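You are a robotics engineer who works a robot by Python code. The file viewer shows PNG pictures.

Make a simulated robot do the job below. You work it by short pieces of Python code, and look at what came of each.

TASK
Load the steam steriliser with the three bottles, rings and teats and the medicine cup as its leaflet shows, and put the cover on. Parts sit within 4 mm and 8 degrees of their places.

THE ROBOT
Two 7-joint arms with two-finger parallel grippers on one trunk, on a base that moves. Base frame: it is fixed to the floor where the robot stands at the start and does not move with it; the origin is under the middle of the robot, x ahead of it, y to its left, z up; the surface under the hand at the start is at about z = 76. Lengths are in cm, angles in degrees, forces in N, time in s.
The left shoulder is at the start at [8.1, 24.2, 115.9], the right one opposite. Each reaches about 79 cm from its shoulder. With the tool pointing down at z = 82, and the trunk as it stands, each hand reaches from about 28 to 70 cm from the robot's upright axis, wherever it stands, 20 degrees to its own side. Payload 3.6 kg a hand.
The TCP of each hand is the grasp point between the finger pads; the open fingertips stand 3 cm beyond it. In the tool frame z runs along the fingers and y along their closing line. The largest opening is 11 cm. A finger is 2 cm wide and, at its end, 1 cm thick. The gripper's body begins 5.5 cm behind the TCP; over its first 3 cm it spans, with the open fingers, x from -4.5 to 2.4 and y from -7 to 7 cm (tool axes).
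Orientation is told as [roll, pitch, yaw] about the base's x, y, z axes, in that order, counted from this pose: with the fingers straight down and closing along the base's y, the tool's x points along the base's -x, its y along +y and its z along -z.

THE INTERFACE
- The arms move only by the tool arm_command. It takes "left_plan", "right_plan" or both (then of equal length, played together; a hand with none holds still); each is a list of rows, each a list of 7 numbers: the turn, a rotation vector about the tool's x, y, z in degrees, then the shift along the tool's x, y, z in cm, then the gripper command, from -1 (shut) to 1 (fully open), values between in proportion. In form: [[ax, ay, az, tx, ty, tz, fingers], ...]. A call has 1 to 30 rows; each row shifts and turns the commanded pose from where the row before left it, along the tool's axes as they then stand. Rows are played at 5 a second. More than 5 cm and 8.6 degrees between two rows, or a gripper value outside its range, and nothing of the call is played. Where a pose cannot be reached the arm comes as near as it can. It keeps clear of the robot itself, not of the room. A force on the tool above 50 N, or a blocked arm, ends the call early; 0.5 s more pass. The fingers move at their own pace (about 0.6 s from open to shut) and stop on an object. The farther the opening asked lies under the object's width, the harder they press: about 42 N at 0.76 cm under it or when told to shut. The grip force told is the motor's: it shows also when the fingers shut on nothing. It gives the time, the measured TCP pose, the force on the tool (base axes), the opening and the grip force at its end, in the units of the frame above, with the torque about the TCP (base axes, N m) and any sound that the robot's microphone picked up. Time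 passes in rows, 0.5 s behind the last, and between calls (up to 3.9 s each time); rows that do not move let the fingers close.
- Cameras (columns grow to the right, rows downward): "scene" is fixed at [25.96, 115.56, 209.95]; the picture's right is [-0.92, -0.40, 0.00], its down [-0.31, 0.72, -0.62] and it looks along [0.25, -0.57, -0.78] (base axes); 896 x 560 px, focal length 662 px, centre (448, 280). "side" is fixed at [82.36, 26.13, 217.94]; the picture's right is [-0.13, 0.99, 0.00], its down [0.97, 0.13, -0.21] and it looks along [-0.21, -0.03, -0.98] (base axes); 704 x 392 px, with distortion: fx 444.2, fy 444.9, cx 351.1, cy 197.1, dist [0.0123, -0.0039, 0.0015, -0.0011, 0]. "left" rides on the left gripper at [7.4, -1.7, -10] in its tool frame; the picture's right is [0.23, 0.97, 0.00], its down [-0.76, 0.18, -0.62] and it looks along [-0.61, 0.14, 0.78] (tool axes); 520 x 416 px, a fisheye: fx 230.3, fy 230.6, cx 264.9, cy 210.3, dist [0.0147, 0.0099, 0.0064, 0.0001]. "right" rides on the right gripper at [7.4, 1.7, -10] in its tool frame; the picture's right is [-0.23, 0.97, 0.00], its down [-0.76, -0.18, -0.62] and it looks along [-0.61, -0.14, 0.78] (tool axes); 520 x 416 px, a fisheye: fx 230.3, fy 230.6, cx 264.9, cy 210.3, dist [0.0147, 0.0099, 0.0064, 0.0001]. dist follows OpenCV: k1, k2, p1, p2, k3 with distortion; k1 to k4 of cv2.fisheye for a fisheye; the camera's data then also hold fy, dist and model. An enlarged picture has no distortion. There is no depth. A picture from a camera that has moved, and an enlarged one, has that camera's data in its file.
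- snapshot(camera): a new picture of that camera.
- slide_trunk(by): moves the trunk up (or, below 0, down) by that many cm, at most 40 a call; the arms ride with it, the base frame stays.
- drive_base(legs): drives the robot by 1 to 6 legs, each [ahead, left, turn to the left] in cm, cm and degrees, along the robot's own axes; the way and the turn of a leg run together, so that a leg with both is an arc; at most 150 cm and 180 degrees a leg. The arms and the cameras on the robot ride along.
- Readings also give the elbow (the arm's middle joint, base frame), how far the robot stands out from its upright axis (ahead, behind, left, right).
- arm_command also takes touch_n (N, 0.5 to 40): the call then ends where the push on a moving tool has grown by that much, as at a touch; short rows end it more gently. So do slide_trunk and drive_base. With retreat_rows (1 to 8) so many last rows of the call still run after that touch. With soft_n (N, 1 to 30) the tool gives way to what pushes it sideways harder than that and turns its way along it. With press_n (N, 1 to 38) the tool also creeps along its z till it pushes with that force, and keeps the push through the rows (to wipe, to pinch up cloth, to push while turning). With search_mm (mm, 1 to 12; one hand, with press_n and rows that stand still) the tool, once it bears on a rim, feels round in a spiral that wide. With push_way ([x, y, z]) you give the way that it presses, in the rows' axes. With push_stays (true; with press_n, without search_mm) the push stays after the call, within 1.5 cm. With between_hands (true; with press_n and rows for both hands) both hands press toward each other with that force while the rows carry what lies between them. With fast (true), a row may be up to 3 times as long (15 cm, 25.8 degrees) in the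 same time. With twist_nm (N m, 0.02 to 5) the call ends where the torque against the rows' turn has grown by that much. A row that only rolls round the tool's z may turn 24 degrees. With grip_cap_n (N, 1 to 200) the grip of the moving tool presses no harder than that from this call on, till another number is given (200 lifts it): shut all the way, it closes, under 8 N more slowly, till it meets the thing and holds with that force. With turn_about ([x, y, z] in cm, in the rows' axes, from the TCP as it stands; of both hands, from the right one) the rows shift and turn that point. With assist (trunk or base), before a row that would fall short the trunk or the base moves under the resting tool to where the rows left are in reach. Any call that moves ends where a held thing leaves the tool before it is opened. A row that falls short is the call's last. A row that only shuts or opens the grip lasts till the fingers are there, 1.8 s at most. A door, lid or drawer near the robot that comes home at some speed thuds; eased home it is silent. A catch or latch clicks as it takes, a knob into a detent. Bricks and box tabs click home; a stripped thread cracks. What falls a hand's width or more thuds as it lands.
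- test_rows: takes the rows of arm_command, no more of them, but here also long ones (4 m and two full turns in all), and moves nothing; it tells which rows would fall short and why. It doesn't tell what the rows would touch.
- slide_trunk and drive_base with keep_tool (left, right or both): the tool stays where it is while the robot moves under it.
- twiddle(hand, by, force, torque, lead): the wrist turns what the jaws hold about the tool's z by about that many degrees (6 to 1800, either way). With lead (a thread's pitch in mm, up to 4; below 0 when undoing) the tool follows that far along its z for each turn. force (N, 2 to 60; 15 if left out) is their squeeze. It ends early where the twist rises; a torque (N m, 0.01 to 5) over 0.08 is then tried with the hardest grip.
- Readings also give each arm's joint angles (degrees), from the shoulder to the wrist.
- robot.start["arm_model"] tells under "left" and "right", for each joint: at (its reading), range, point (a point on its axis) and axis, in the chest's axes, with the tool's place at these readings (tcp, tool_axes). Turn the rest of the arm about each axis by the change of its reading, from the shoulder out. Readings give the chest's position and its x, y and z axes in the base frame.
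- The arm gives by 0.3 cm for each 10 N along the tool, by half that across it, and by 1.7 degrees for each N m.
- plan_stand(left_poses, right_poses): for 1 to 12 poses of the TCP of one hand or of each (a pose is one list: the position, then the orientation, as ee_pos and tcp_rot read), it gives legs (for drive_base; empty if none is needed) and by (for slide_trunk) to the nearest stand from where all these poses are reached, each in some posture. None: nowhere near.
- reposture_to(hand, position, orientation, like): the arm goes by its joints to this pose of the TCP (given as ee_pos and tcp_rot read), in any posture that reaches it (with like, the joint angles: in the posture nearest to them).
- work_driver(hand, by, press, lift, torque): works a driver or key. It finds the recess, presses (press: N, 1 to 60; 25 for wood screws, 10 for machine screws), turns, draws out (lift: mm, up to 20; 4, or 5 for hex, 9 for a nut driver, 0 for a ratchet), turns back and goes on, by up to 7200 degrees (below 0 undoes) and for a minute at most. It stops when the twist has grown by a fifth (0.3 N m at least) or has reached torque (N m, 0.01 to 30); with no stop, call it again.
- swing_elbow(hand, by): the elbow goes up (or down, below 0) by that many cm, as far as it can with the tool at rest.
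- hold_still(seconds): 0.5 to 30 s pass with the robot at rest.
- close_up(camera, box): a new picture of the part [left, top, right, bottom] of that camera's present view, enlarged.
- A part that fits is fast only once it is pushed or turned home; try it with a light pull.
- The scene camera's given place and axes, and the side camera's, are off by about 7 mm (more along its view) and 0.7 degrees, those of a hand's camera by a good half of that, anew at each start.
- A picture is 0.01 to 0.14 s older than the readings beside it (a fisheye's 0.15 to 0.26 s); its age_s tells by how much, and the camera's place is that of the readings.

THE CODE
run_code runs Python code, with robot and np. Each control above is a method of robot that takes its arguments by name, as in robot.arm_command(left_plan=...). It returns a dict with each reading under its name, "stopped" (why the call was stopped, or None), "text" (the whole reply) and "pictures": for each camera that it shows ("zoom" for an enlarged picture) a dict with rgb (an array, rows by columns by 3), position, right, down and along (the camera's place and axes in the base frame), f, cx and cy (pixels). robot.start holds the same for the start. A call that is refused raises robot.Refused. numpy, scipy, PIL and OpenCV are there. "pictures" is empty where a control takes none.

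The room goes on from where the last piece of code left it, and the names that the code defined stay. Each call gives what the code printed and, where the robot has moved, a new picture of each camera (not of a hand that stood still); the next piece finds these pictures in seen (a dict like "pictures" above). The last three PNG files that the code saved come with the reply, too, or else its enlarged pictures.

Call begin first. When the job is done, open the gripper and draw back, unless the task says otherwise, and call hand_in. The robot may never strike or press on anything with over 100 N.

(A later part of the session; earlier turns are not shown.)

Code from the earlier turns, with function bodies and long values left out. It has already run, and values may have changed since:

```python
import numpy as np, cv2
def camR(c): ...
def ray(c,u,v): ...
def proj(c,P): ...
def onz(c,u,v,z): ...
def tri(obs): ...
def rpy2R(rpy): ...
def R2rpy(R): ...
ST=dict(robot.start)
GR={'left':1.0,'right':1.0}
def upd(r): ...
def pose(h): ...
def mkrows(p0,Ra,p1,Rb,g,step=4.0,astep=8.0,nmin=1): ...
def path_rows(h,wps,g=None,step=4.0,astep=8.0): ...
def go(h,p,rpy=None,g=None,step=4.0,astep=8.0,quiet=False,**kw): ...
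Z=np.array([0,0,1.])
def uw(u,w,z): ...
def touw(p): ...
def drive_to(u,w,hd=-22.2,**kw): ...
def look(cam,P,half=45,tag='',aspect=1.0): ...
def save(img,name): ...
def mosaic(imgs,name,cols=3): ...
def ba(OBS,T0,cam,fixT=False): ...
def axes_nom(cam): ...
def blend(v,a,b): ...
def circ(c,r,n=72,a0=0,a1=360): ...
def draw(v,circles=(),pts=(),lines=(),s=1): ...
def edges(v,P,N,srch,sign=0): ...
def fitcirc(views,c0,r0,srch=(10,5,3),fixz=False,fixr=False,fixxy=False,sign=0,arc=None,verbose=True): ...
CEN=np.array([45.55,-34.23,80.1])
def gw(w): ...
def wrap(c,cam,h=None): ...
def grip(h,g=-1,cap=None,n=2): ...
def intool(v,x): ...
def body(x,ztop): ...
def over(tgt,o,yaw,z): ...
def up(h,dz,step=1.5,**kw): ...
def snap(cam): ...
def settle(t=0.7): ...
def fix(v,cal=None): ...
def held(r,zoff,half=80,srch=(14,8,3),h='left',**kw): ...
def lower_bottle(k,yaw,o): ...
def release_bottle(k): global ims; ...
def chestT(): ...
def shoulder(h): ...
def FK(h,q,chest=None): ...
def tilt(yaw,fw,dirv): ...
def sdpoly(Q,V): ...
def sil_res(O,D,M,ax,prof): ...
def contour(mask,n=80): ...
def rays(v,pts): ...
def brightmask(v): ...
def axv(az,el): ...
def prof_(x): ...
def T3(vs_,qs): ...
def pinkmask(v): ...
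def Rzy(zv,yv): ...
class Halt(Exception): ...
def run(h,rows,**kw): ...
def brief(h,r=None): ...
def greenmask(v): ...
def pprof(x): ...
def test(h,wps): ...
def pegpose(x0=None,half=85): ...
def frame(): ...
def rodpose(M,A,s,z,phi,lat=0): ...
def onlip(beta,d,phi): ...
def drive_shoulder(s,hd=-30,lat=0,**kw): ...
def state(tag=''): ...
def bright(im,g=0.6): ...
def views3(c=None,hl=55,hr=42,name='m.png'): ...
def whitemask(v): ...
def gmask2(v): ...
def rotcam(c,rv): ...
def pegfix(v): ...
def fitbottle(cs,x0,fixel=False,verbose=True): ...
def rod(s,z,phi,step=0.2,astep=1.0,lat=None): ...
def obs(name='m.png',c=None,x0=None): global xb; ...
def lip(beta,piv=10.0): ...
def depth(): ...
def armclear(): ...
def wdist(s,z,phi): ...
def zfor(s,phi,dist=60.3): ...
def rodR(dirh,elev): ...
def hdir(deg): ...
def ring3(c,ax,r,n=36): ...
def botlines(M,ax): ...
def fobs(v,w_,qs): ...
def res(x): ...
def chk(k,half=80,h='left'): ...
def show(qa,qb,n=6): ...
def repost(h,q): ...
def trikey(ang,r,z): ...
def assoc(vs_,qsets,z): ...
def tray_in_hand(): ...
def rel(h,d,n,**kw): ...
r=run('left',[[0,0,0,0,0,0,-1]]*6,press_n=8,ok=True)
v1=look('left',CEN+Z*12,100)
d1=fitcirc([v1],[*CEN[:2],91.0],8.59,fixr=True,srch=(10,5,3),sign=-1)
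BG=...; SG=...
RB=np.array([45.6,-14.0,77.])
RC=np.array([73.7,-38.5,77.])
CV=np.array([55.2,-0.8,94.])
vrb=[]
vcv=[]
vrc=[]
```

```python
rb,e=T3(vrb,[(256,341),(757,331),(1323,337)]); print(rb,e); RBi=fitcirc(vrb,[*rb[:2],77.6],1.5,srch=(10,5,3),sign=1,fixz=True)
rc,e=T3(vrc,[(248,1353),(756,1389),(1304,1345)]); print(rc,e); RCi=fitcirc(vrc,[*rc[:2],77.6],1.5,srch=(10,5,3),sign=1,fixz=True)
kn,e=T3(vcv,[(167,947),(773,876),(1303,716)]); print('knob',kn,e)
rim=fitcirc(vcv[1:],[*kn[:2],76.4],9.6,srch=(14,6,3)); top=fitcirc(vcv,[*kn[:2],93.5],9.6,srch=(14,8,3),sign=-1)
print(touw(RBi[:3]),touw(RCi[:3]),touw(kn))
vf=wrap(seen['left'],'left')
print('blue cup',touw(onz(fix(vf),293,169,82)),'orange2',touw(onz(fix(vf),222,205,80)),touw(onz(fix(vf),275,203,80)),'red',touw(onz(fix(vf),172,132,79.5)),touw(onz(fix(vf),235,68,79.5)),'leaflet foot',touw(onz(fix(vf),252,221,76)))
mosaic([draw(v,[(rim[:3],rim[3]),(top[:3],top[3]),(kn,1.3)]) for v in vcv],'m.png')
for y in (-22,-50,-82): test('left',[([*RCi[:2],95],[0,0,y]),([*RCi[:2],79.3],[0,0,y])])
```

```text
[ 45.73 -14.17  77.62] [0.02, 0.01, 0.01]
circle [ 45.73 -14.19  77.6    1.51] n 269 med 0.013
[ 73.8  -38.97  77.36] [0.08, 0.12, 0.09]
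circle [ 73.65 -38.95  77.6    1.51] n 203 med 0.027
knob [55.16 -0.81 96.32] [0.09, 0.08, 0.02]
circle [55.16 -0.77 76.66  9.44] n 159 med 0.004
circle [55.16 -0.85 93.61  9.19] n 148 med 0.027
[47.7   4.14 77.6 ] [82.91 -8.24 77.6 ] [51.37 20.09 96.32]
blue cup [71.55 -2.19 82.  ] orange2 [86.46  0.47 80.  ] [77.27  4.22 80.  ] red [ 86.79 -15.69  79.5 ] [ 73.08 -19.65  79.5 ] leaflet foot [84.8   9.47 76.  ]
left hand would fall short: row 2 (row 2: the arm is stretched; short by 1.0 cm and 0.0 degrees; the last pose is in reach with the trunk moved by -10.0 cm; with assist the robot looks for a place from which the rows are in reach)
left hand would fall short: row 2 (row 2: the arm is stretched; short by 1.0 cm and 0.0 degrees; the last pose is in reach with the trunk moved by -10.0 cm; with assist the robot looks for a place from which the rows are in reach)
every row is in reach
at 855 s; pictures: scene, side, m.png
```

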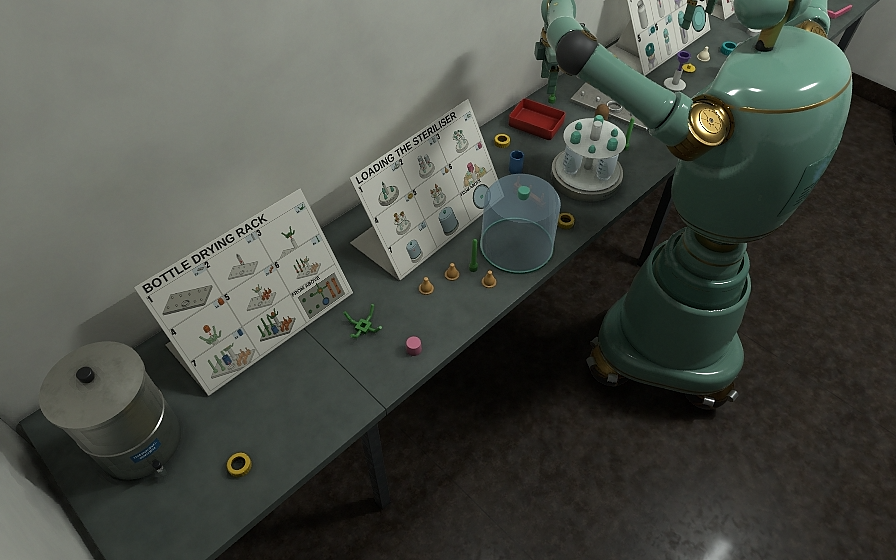

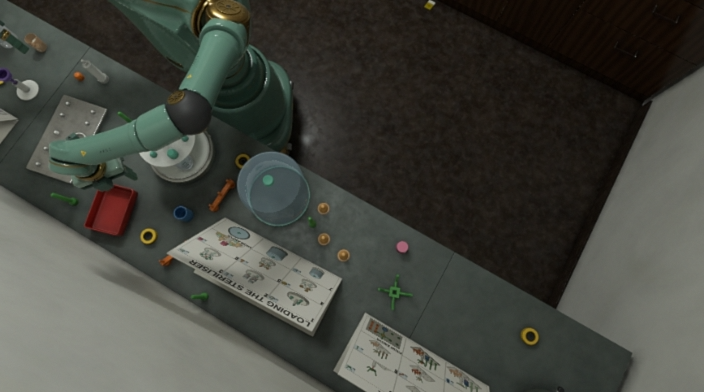

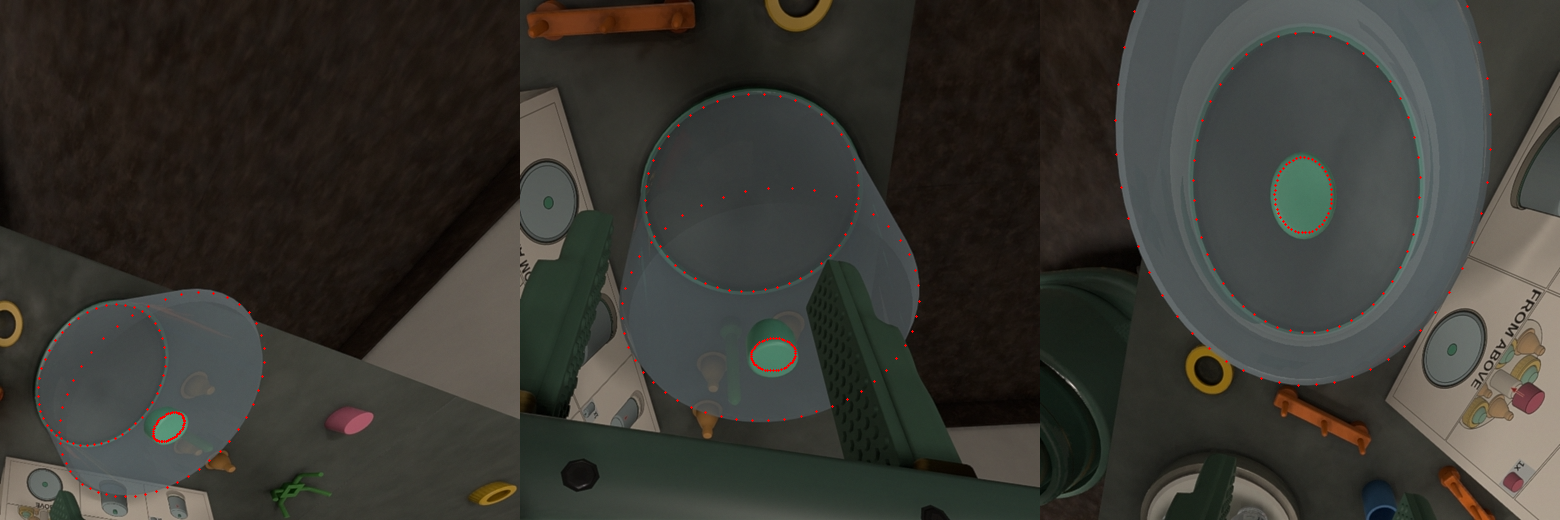

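```python
print(pose('left'),pose('right'))
print({k:v for k,v in ST.items() if k not in('pictures','text')})
```

```text
(array([ 62.1 , -38.26, 103.72]), array([[-0.87, -0.5 ,  0.  ],
       [-0.5 ,  0.87,  0.  ],
       [-0.  ,  0.  , -1.  ]])) (array([ 29.98, -72.23, 112.64]), array([[-0.93,  0.38, -0.  ],
       [ 0.38,  0.93,  0.  ],
       [ 0.  , -0.  , -1.  ]]))
{'stopped': None, 't': 854.9, 'left_ee_pos': [62.1, -38.26, 103.72], 'left_tcp_rot': [0.1, -0.2, 29.9], 'left_ft_force': [-0.4, 0.8, 0.5], 'left_ft_torque': [0.0, 0.0, -0.01], 'left_width': 6.39, 'left_gripper_force': 0.0, 'left_joint angles': [128.3, 26.2, -122.0, 86.1, 144.0, -89.8, 127.8], 'left_elbow': [50.35, -12.44, 128.96], 'right_ee_pos': [29.98, -72.23, 112.64], 'right_tcp_rot': [0.0, 0.2, -22.3], 'right_ft_force': [0.3, -0.3, -0.5], 'right_ft_torque': [0.01, -0.03, -0.02], 'right_width': 10.99, 'right_gripper_force': 0.0, 'right_joint angles': [138.2, 62.6, -103.5, 123.0, 158.0, -121.7, 101.9], 'right_elbow': [6.09, -87.46, 126.47], 'trunk travel left (down, up)': [-28.1, 48.2], 'robot x, y, heading': [5.02, -32.84, -22.4], 'stands out': [60.6, 28.5, 43.5, 57.4], 'chest position': [10.74, -34.83, 116.61], 'chest axes': [[0.9119, -0.3747, -0.1671], [0.3801, 0.9249, 0.0001], [0.1546, -0.0636, 0.9859]], 'arm_model': {'left': {'at': [133.32, 11.27, -97.12, 110.35, 149.79, -95.03, 122.7], 'range': [[-66.0, 170.0], [-23.0, 147.0], [-147.0, 147.0], [2.0, 144.0], [-164.0, 164.0], [-164.0, 164.0], [-172.0, 172.0]], 'point': [[1.95, 17.39, 0.02], [1.95, 24.19, 0.02], [8.63, 26.02, 6.32], [24.86, 27.45, 21.14], [26.71, 17.96, 21.24], [26.0, -1.24, 17.45], [26.94, -1.24, 12.03]], 'axis': [[0.0, -1.0, 0.0002], [-0.6864, 0.0001, 0.7273], [-0.7132, -0.1955, -0.6731], [0.6635, 0.1214, -0.7383], [0.0361, 0.9804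, 0.1936], [-0.804, 0.4671, 0.3679], [-0.1714, -0.0001, 0.9852]], 'slides': [False, False, False, False, False, False, False], 'tcp': [29.26, -1.23, -1.27], 'tool_axes': [[-0.9852, -0.0009, -0.1714], [-0.0009, 1.0, -0.0001], [0.1714, 0.0001, -0.9852]]}, 'right': {'at': [35.83, 137.9, -11.38, 131.67, 163.86, -92.93, 47.84], 'range': [[-66.0, 170.0], [-23.0, 147.0], [-147.0, 147.0], [2.0, 144.0], [-164.0, 164.0], [-164.0, 164.0], [-172.0, 172.0]], 'point': [[1.95, -17.35, 0.02], [1.95, -24.15, 0.02], [-2.12, -30.43, 5.65], [-9.07, -45.49, 20.15], [0.34, -44.14, 21.9], [18.76, -37.55, 20.9], [19.7, -37.55, 15.48]], 'axis': [[0.0, -1.0, 0.0002], [-0.8105, -0.0001, -0.5857], [-0.4346, -0.6703, 0.6015], [-0.225, 0.7275, 0.6481], [0.9404, 0.3363, -0.051], [0.7189, -0.5809, -0.3818], [0.1721, -0.0006, -0.9851]], 'slides': [False, False, False, False, False, False, False], 'tcp': [22.03, -37.56, 2.18], 'tool_axes': [[-0.9851, -0.0009, -0.1721], [-0.0008, 1.0, -0.0008], [0.1721, -0.0006, -0.9851]]}}, "left joints allow a turn about the tool's z of": [350.0, -60.0], 'left_mean force': [0.27, 0.02, -0.2], 'right_mean force': [0.3, -0.25, -0.37], 'stopped in row 6 (left hand)': "the force on the tool changed by as much as was asked; the commanded pose now lies on the row's line, as far along as the tool got", 'heard': 'thud, thud, thud', 'stopped in row 10 (left hand)': "the force on the tool changed by as much as was asked; the commanded pose now lies on the row's line, as far along as the tool got", 'stopped in row 9 (left hand)': "the force on the tool changed by as much as was asked; the commanded pose now lies on the row's line, as far along as the tool got", 'the right hand was carried 5.6 cm aside': '', 'right hand out of reach, approached as far as the arm can': 'row 1', 'the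 left hand was carried 2.6 cm aside': '', 'the right hand was carried 4.2 cm aside': '', "right joints allow a turn about the tool's z of": [90.0, -280.0], 'left hand out of reach, approached as far as the arm can': 'row 7 (row 7: joint 3, 7 at its end (1 is at the shoulder); short by 0.2 cm and 7.0 degrees)', 'stops so far': '3, the hardest at 68 N', 'stopped in row 4 (right hand)': 'the force on the tool passed its limit at 66 N (the readings are from after the stop); the commanded pose is now the measured one', 'stopped in row 3 (right hand)': 'the force on the tool passed its limit at 68 N (the readings are from after the stop); the commanded pose is now the measured one', 'stopped in row 5 (right hand)': 'the force on the tool passed its limit at 54 N (the readings are from after the stop); the commanded pose is now the measured one', 'stopped in row 10 (right hand)': "the force on the tool changed by as much as was asked; the commanded pose now lies on the row's line, as far along as the tool got", 'stopped in row 15 (left hand)': "the force on the tool changed by as much as was asked; the commanded pose now lies on the row's line, as far along as the tool got", 'stopped in row 5 (left hand)': "the force on the tool changed by as much as was asked; the commanded pose now lies on the row's line, as far along as the tool got", 'stopped in row 20 (left hand)': "the force on the tool changed by as much as was asked; the commanded pose now lies on the row's line, as far along as the tool got", 'stopped in row 11 (left hand)': "the force on the tool changed by as much as was asked; the commanded pose now lies on the row's line, as far along as the tool got"}
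at 855 s; pictures: none, as the robot has not moved
```

```python
for c in ['scene','side','left']:
    r=robot.snapshot(camera=c); save(r['pictures'][c]['rgb'],'s_'+c+'.png')
```

```text
at 855 s; pictures: s_scene.png, s_side.png, s_left.png
```

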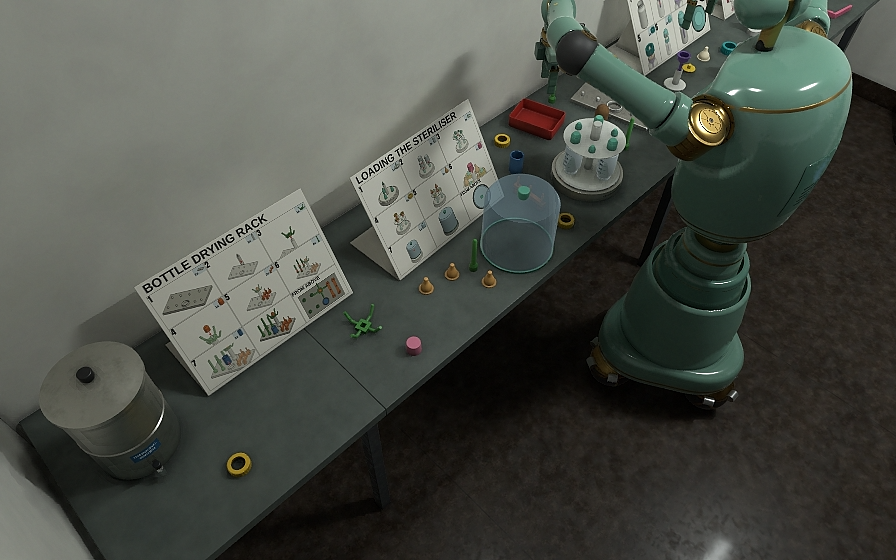

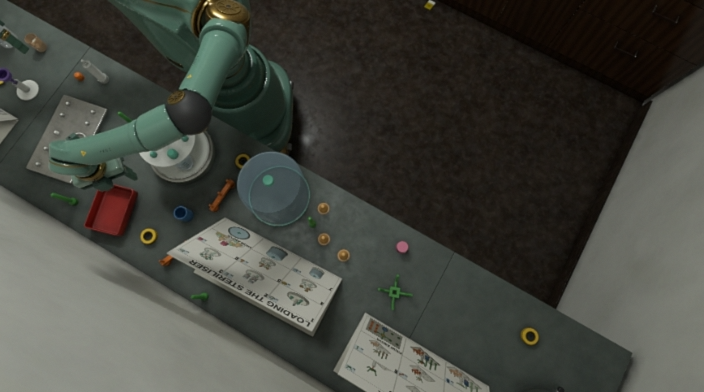

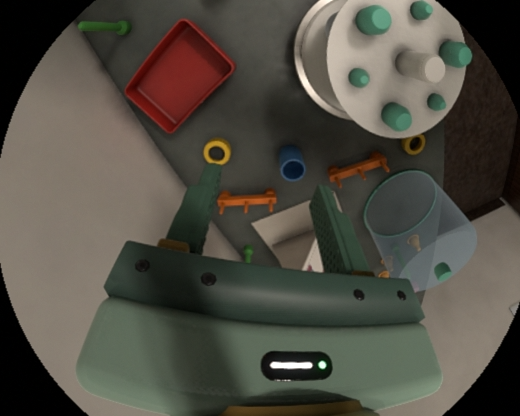

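```python
r=robot.close_up(camera='scene',box=[350,95,510,285]); save(r['pictures']['zoom']['rgb'],'z1.png')
r=robot.close_up(camera='scene',box=[378,165,500,275]); save(r['pictures']['zoom']['rgb'],'z2.png')
print(touw(shoulder('left')), touw(RCi) if len(RCi)==3 else RCi)
```

```text
[ 25.09  -4.01 116.31] [ 73.65 -38.95  77.6    1.51]
at 855 s; pictures: z1.png, z2.png
```

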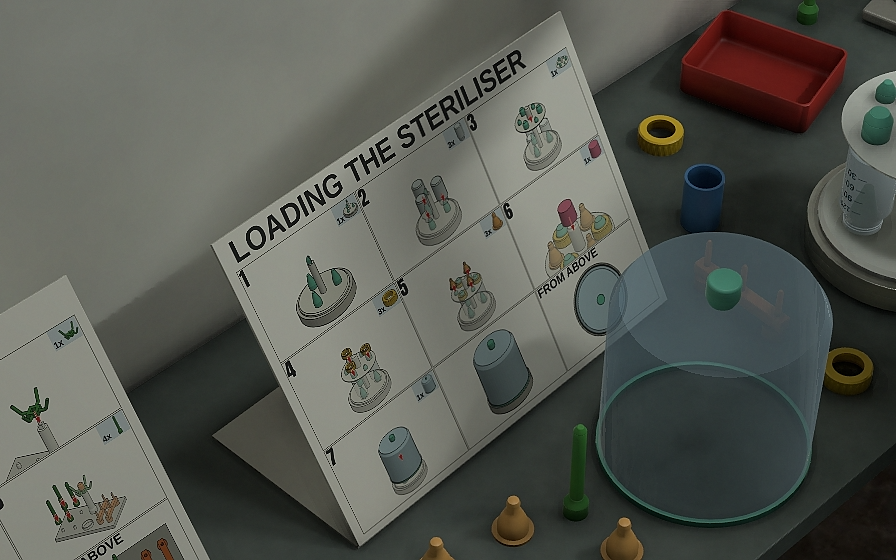

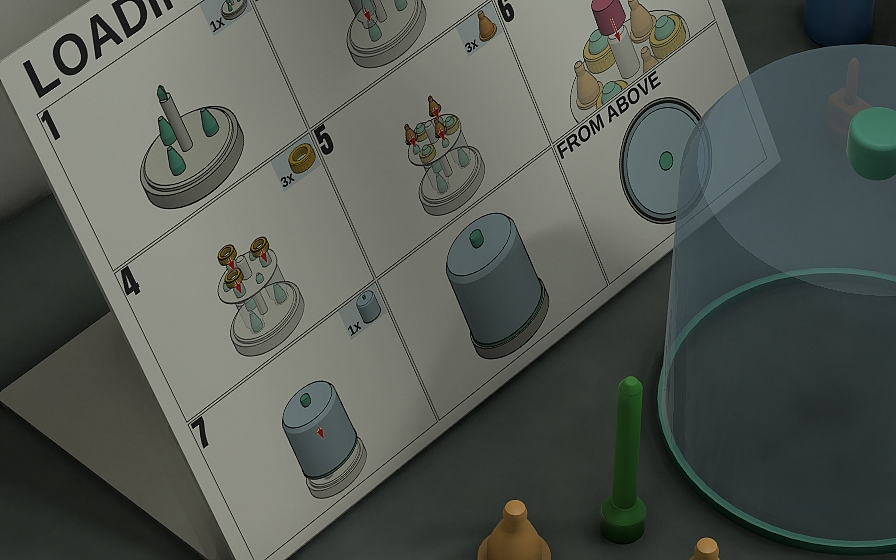

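```python
for yaw in [-22,-50,-82,-112]:
    print(yaw); test('left',[(np.array([73.65,-38.95,104]),[0,0,yaw]),(np.array([73.65,-38.95,79.3]),[0,0,yaw])])
print(robot.plan_stand(left_poses=[[73.65,-38.95,79.3,0,0,-22]])['text'])
print(touw(np.array([*ST['chest position']])), touw(np.array(ST['left_elbow'])))
```

```text
-22
left hand would fall short: row 2 (row 2: the arm is stretched; short by 1.1 cm and 0.0 degrees; the last pose is in reach with the trunk moved by -10.0 cm; with assist the robot looks for a place from which the rows are in reach)
-50
left hand would fall short: row 2 (row 2: the arm is stretched; short by 0.9 cm and 0.0 degrees; the last pose is in reach with the trunk moved by -10.0 cm; with assist the robot looks for a place from which the rows are in reach)
-82
every row is in reach
-112
left hand would fall short: row 2 (row 2: the arm is stretched; short by 1.0 cm and 0.0 degrees; the last pose is in reach with the trunk moved by -10.0 cm; with assist the robot looks for a place from which the rows are in reach)
legs: [[7.5, 0.0, 0.0]]
by: -10.0
[ 23.1  -28.19 116.61] [ 51.32   7.51 128.96]
at 855 s; pictures: scene, side
```

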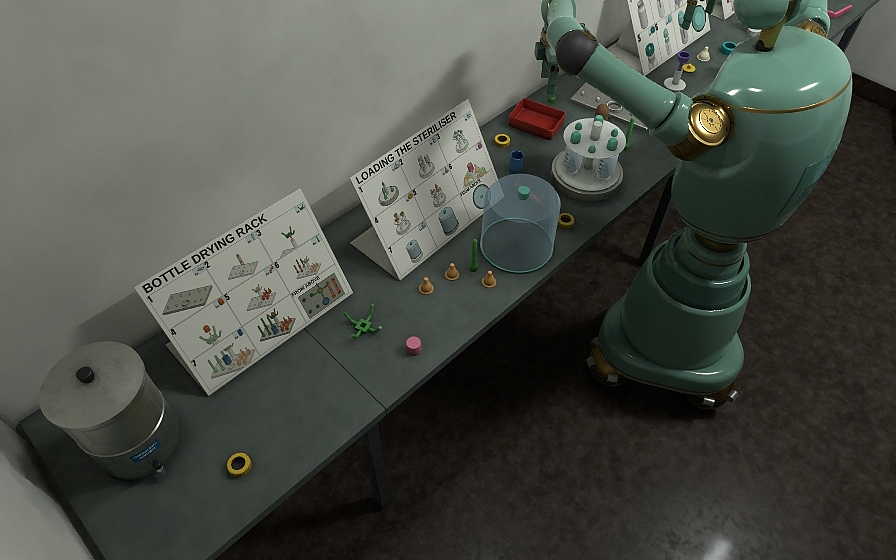

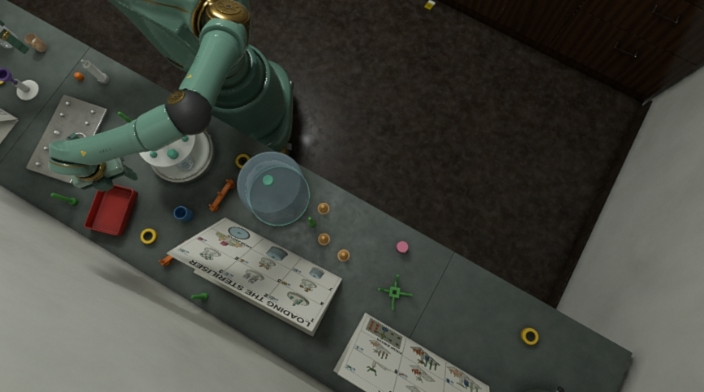

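```python
go('left',uw(66,-8,106),[0,0,-12],g=gw(6.4))
drive_to(17.1,-27.5,hd=-32.5)
print(touw(shoulder('left')))
RC=np.array(RCi[:3])
ok=test('left',[(np.array([RC[0],RC[1],104]),[0,0,-22]),(np.array([RC[0],RC[1],79.3]),[0,0,-22])])
if ok:
    go('left',[RC[0],RC[1],104],[0,0,-22]); go('left',[RC[0],RC[1],90],[0,0,-22],step=2.5); settle()
    v1=look('left',RC,60); x=fitcirc([v1],RC,1.5,sign=1,fixz=True); save(draw(v1,[(x[:3],x[3]),(x[:3],2.37)]),'a.png')
    print(touw(np.array(ST['left_elbow'])))
```

```text
left pos [ 57.95 -32.48 106.21] rot [  0.2   0.  -12.1] F [ 0.3 -0.4  0.3] w 6.39 g 0.0 stop 
base [ 17.51 -26.98] -32.4 None
[ 29.4   -4.74 116.3 ]
every row is in reach
left pos [ 73.64 -39.11 104.27] rot [ -0.1   0.2 -22. ] F [-0.2  0.5  0.3] w 6.39 g 0.1 stop 
left pos [ 73.75 -38.77  89.83] rot [  0.   -0.1 -22.2] F [ 1.1 -0.3 -0.3] w 6.39 g 0.1 stop 
circle [ 73.72 -39.03  77.6    1.51] n 88 med 0.001
[ 58.35   6.4  116.48]
at 862 s; pictures: scene, right, left, side, a.png
```

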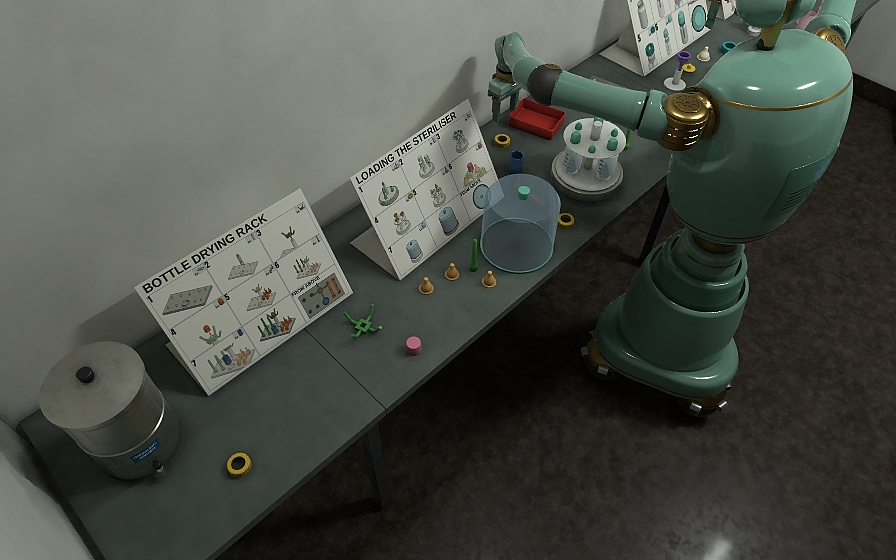

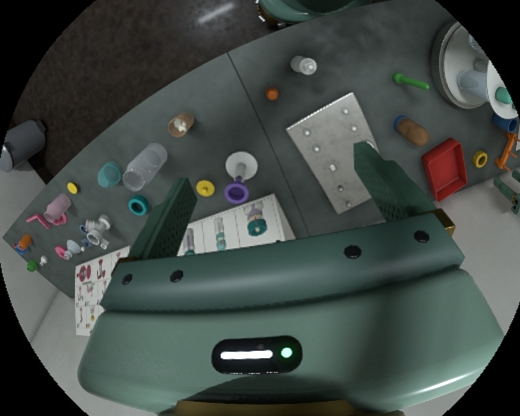

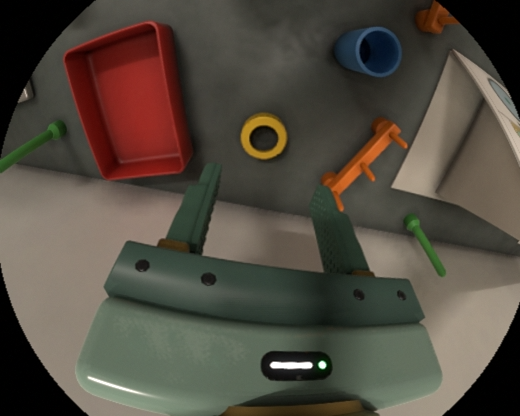

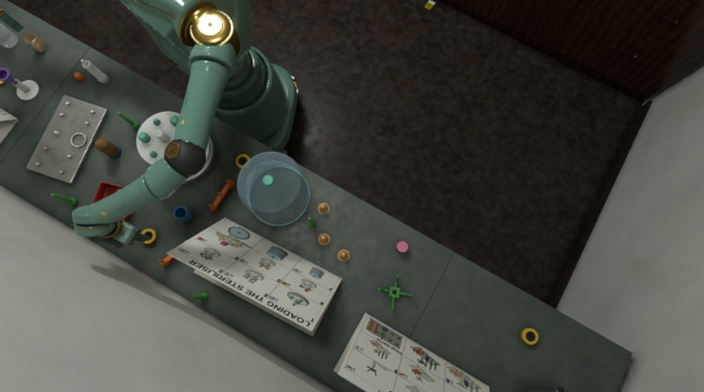

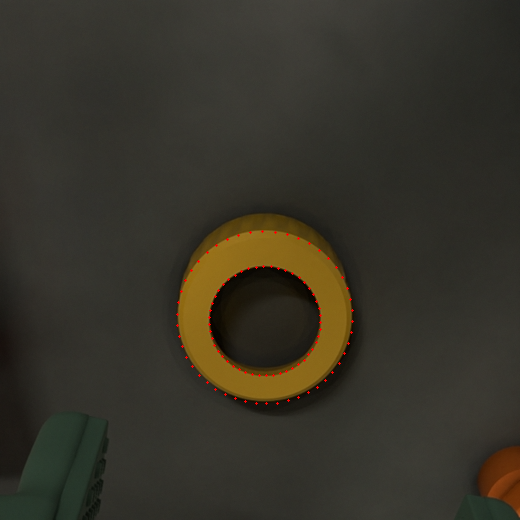

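```python
RC=x[:3].copy()
go('left',[RC[0],RC[1],83],[0,0,-22],step=1.5,touch_n=6); settle(); print(touw(np.array(ST['left_elbow'])))
v2=look('left',RC,70); x=fitcirc([v2],RC,1.5,sign=1,fixz=True); x2=fitcirc([v1,v2],RC,1.5,sign=1); save(draw(v2,[(x[:3],x[3]),(x[:3],2.37)]),'a.png')
```

```text
left pos [ 73.83 -39.19  83.08] rot [ -0.1  -0.2 -22. ] F [-0.2  0.2 -0.1] w 6.39 g 0.0 stop 
[ 58.94   4.32 112.56]
circle [ 73.73 -39.01  77.6    1.52] n 89 med 0.001
circle [ 73.69 -39.01  77.67   1.51] n 179 med 0.011
at 865 s; pictures: scene, left, side, a.png
```

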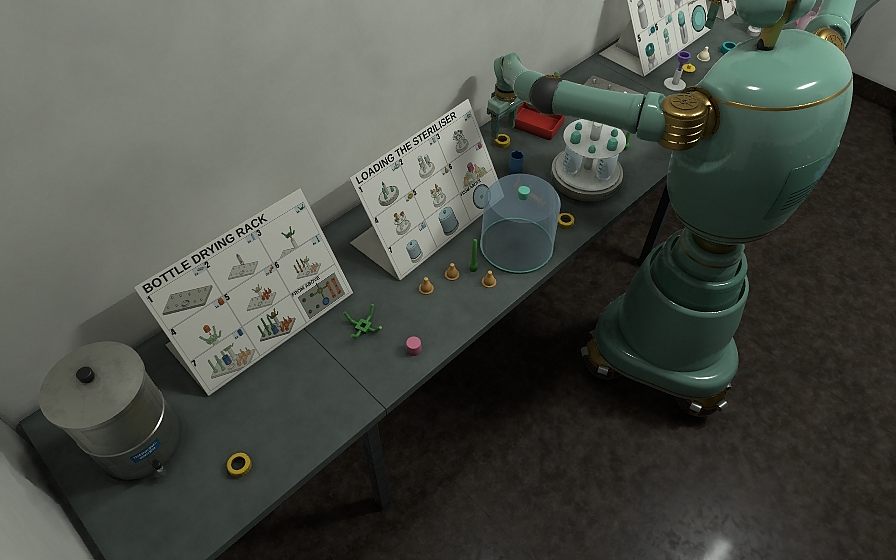

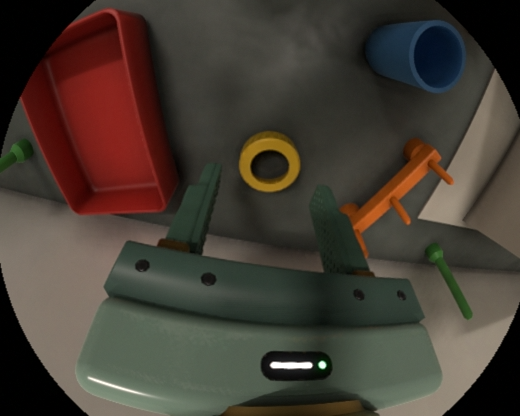

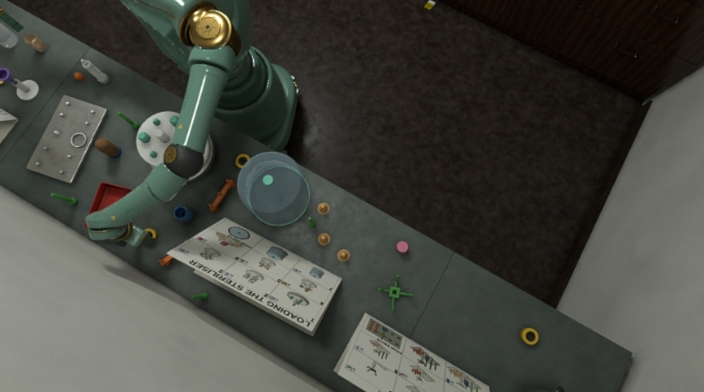

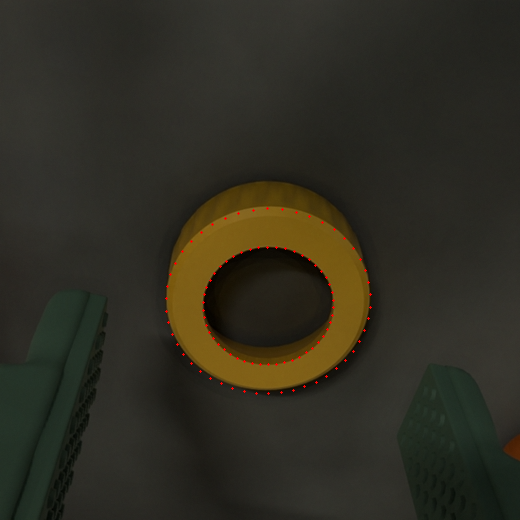

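```python
def goto(h,p,rpy,step=1.0,tol=0.08,**kw):
    r=go(h,p,rpy,step=step,quiet=True,**kw)
    if r['stopped']: return r
    for k in range(2):
        e=np.array(p)-pose(h)[0]
        if np.abs(e).max()<tol: break
        r=go(h,p,rpy,step=step,quiet=True,**kw)
        if r['stopped']: return r
    brief(h,r); return r
r=goto('left',[73.72,-39.01,79.4],[0,0,-22],step=0.8,touch_n=5)
if not r['stopped']:
    grip('left',-1,cap=8,n=6)
    up('left',1.5,step=0.4)
    v,x,o=held(1.51,0.3+1.5,sign=1,fixz=False); save(draw(v,[(x[:3],x[3]),(x[:3],2.37)]),'a.png')
```

```text
left pos [ 73.77 -39.06  79.47] rot [  0.    0.1 -22. ] F [ 0.3 -0.4 -0.3] w 6.39 g 0.2 stop 
left pos [ 73.57 -39.07  79.41] rot [ -0.2   0.  -22. ] F [-0.7  0.6  1.6] w 4.65 g 8.9 stop 
left pos [ 73.57 -38.93  80.87] rot [ -0.2   0.  -22. ] F [1.2 0.7 1. ] w 4.65 g 9.0 stop 
in tool [-0.04 -0.    1.72] world [ 73.59 -38.97  79.12] w 4.65
at 873 s; pictures: scene, left, side, a.png
```

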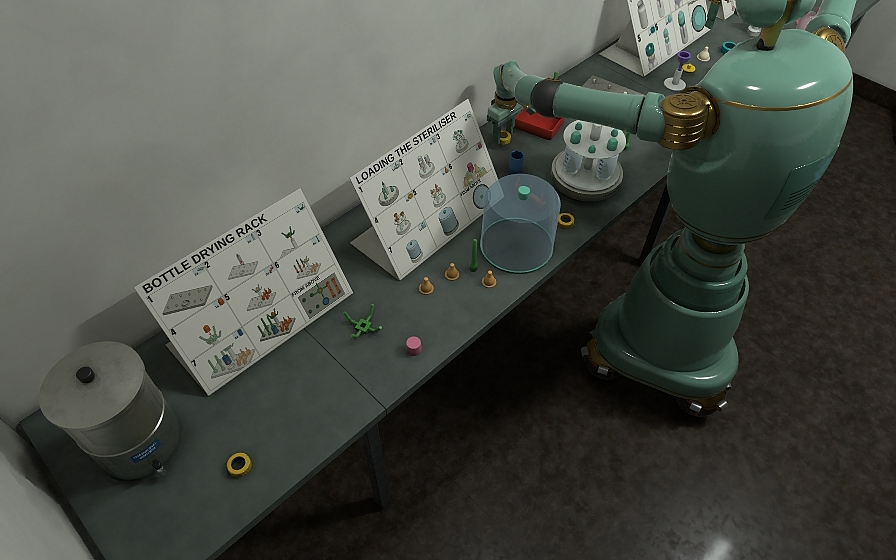

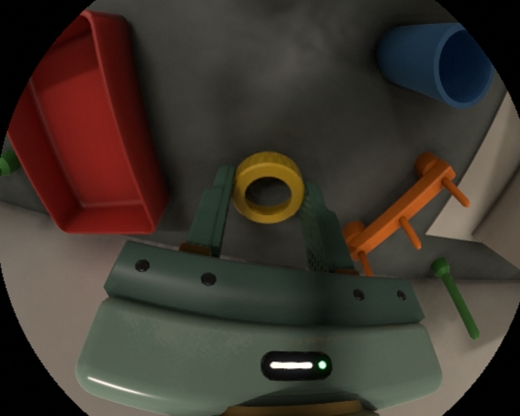

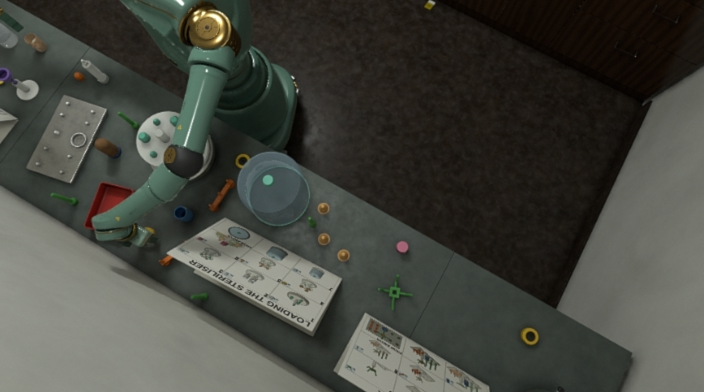

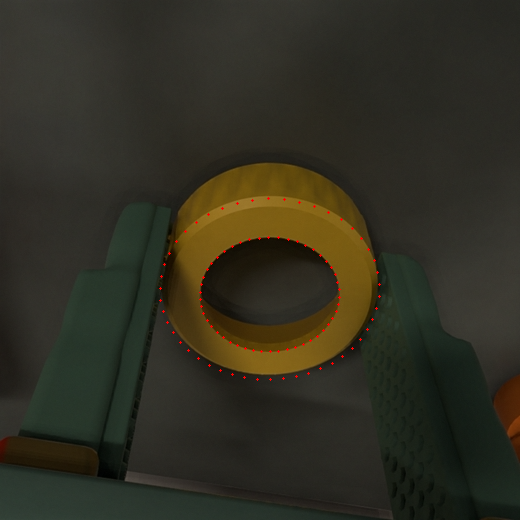

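```python
oC=o.copy()
print(BG,SG)
up('left',6,step=1.0); up('left',15,step=2)
T=np.array([46.33,-39.95])
ok=test('left',[(np.array([60,-42,102]),[0,0,-52]),(np.array([*T,102]),[0,0,-82]),(np.array([*T,94.3]),[0,0,-82])])
if ok:
    run('left',path_rows('left',[(np.array([60,-42,102.]),[0,0,-52]),(np.array([*T,102]),[0,0,-82])],step=2.2,astep=5)); brief('left',ST)
    goto('left',[*T,99.5],[0,0,-82],step=1)
    v,x,o=held(1.51,1.72,half=110,sign=1); save(draw(v,[(x[:3],x[3]),([*T,93.8],0.9),([*T,90.95],1.36),([*CEN[:2],90.95],8.6)]),'a.png')
```

```text
[array([ 50.2 , -30.65,  93.78,   0.93]), array([ 40.2 , -32.  ,  93.78,   0.91]), array([ 46.33, -39.95,  93.86,   0.93])] [array([ 44.8 , -28.43,  92.84,   0.41]), array([ 40.95, -37.75,  93.03,   0.41]), array([ 50.94, -36.4 ,  92.9 ,   0.42])]
left pos [ 73.49 -39.12  86.88] rot [ -0.1   0.  -22.1] F [ 1.  -0.1  0.9] w 4.65 g 8.6 stop 
left pos [ 73.59 -39.05 101.81] rot [ -0.2   0.  -22. ] F [-0.3 -0.1 -0.5] w 4.65 g 8.7 stop 
every row is in reach
left pos [ 46.33 -39.91 101.74] rot [  0.1   0.  -82.4] F [-0.7 -1.  -0.2] w 4.65 g 8.1 stop 
left pos [ 46.51 -39.76  99.38] rot [  0.1   0.1 -82.2] F [ 0.6 -0.2  0.7] w 4.65 g 9.0 stop 
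in tool [-0.25  0.05  1.99] world [ 46.59 -40.01  97.39] w 4.65
at 883 s; pictures: scene, left, side, a.png
```

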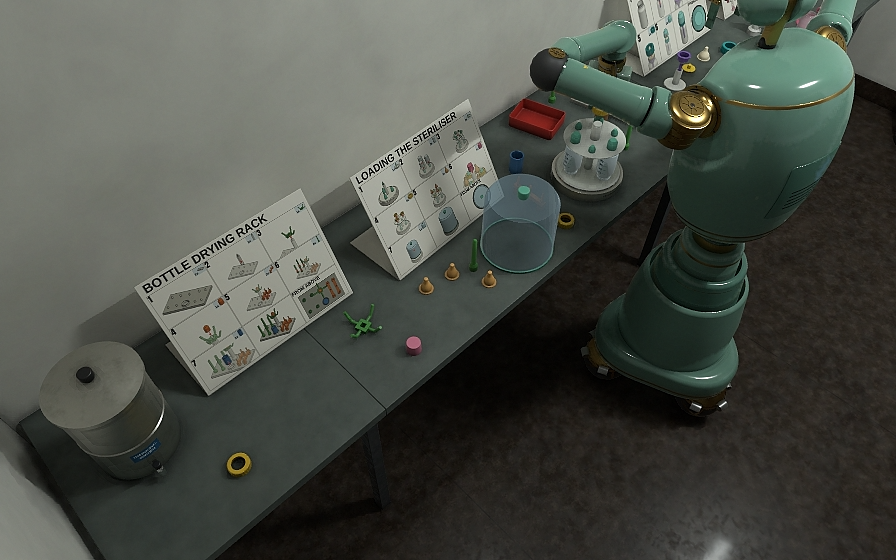

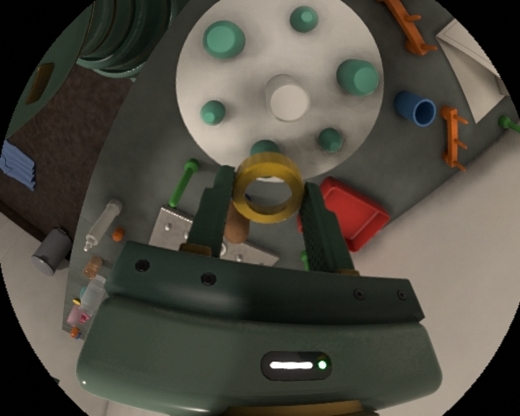

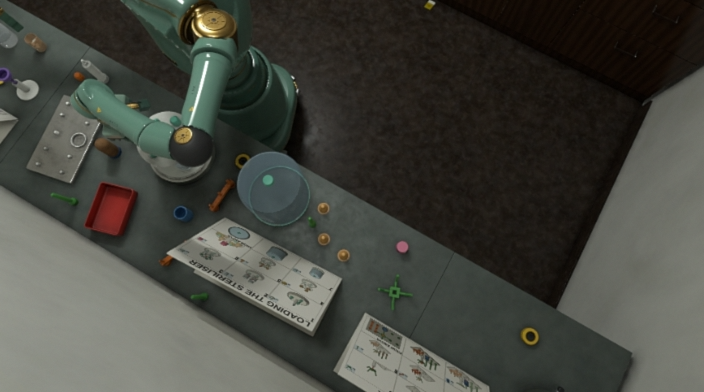

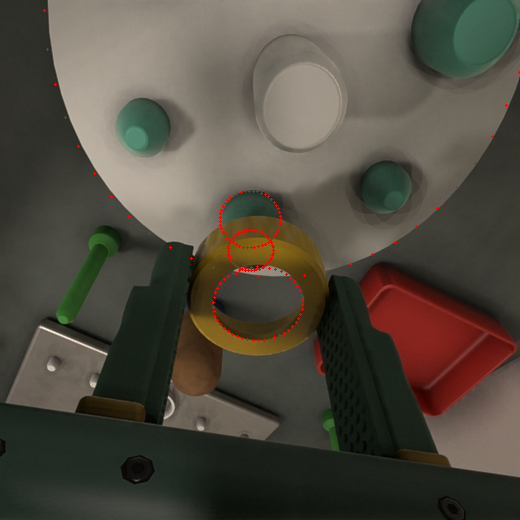

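```python
def descend(T,o,yaw,zs,touch=3,step=0.5,h='left'):
    for z in zs:
        r=goto(h,over(T,o,yaw,z),[0,0,yaw],step=step,touch_n=touch,tol=0.1)
        if r['stopped']: print('touch at',pose(h)[0]); return r
    return r
r=descend(T,oC,-82,[97.5,96.0,95.0,94.55])
v,x,o=held(1.51,1.72,half=80,sign=1); save(draw(v,[(x[:3],x[3]),([*T,93.8],0.9),([*CEN[:2],90.95],8.6)]),'a.png')
```

```text
left pos [ 46.24 -39.94  97.56] rot [ -0.1   0.3 -82.3] F [-0.7  0.4  0.1] w 4.65 g 8.6 stop 
left pos [ 46.28 -39.9   96.02] rot [  0.   0. -82.] F [-0.5  0.6 -0.8] w 4.65 g 9.6 stop 
left pos [ 46.27 -39.9   95.  ] rot [  0.   0. -82.] F [ 0.  -0.1  1. ] w 4.65 g 9.0 stop 
left pos [ 46.34 -39.74  94.44] rot [  0.   0. -82.] F [ 0.5 -0.4 -0.2] w 4.65 g 9.1 stop 
in tool [-0.02 -0.01  1.7 ] world [ 46.3  -39.77  92.74] w 4.65
at 891 s; pictures: scene, left, side, a.png
```

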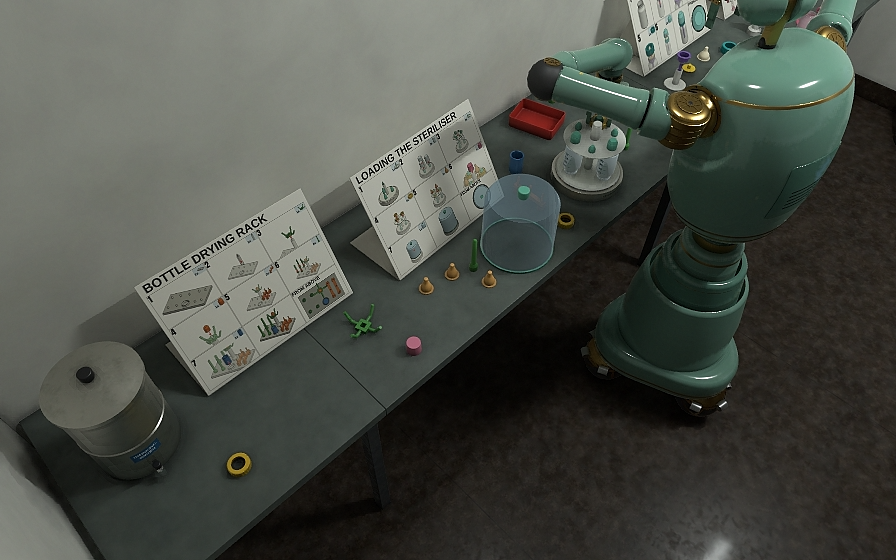

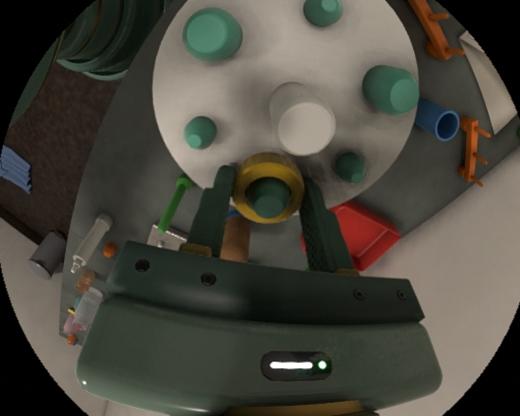

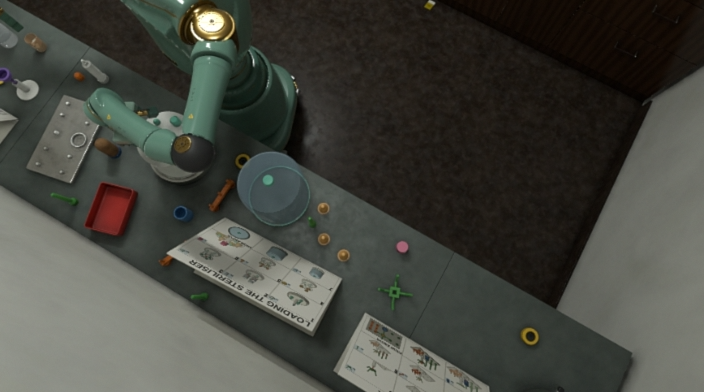

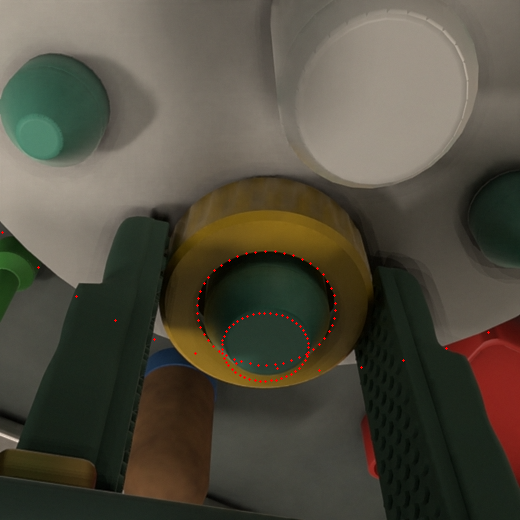

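```python
r=up('left',-0.4,step=0.1,touch_n=2)
grip('left',gw(5.6),n=4); settle()
v=look('left',np.array([*T,92.55]),80); x=fitcirc([v],[*T,92.6],1.51,sign=1,fixr=True); save(draw(v,[(x[:3],x[3]),([*T,93.8],0.9)]),'a.png')
```

```text
left pos [ 46.26 -39.95  94.11] rot [  0.    0.1 -82. ] F [ 0.5 -0.4  1.7] w 4.68 g 8.9 stop 
left pos [ 46.22 -39.83  94.16] rot [  0.1  -0.1 -82.1] F [0.4 0.3 0.5] w 5.6 g 0.0 stop 
circle [ 46.2  -39.88  92.71   1.51] n 65 med 0.004
at 894 s; pictures: scene, left, side, a.png
```

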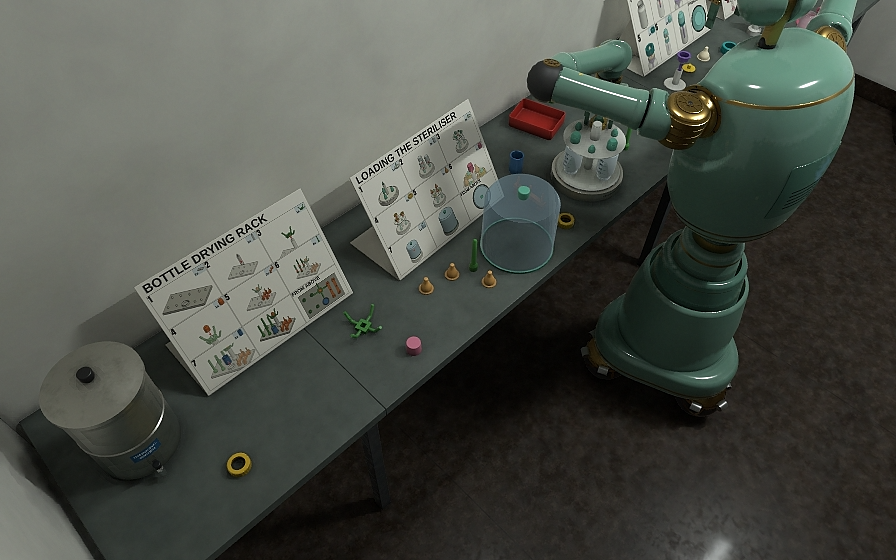

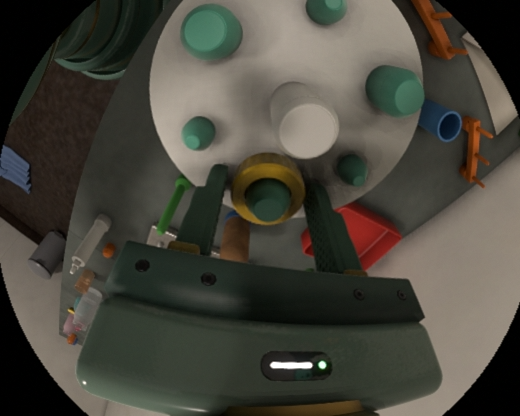

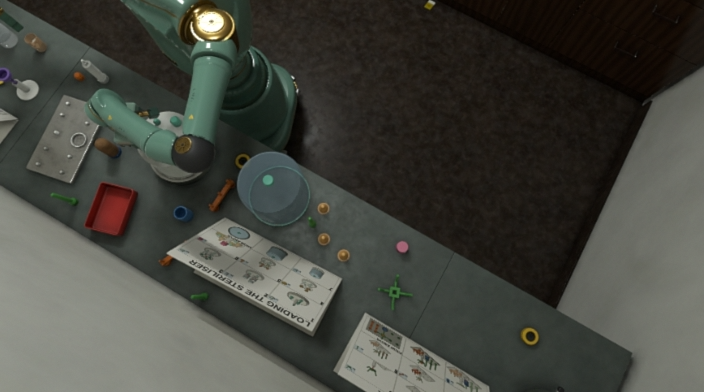

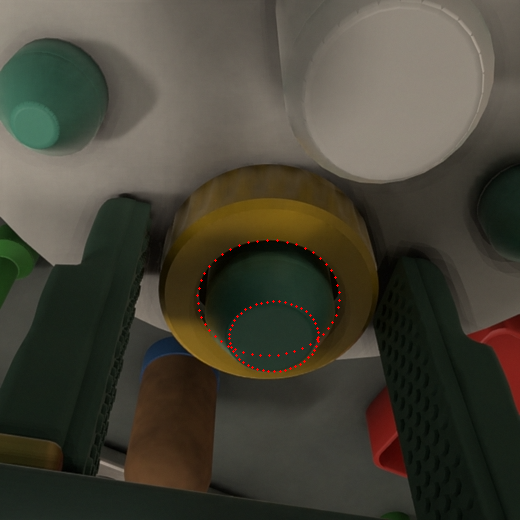

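```python
up('left',3,step=0.5); up('left',8,step=1.5); settle()
v=look('left',np.array([*T,92.55]),60); x=fitcirc([v],[*T,92.6],1.51,sign=1,fixr=True); save(draw(v,[(x[:3],x[3]),([*T,93.8],0.9)]),'a.png')
go('left',uw(58,-10,108),[0,0,-22],g=gw(6.2))
drive_to(6,-20,hd=-22.2)
RB=np.array(RBi[:3])
test('left',[(np.array([RB[0],RB[1],106]),[0,0,54]),(np.array([RB[0],RB[1],79.3]),[0,0,54]),(np.array([RB[0],RB[1],102]),[0,0,54]),(np.array([50.2,-30.65,102]),[0,0,38]),(np.array([50.2,-30.65,94.2]),[0,0,38])])
```

```text
left pos [ 46.23 -39.9   97.05] rot [  0.1  -0.1 -82.1] F [0.  0.7 0.3] w 5.6 g 0.1 stop 
left pos [ 46.37 -39.91 104.94] rot [  0.   -0.1 -82.1] F [-0.6  0.2  0.3] w 5.6 g 0.1 stop 
circle [ 46.2  -39.83  92.67   1.51] n 73 med 0.004
left pos [ 49.75 -30.88 108.24] rot [  0.   -0.1 -21.7] F [-0.8 -0.5 -0.4] w 6.16 g 0.0 stop 
base [  5.28 -20.85] -22.6 None
every row is in reach
at 902 s; pictures: scene, right, left, side, a.png
```

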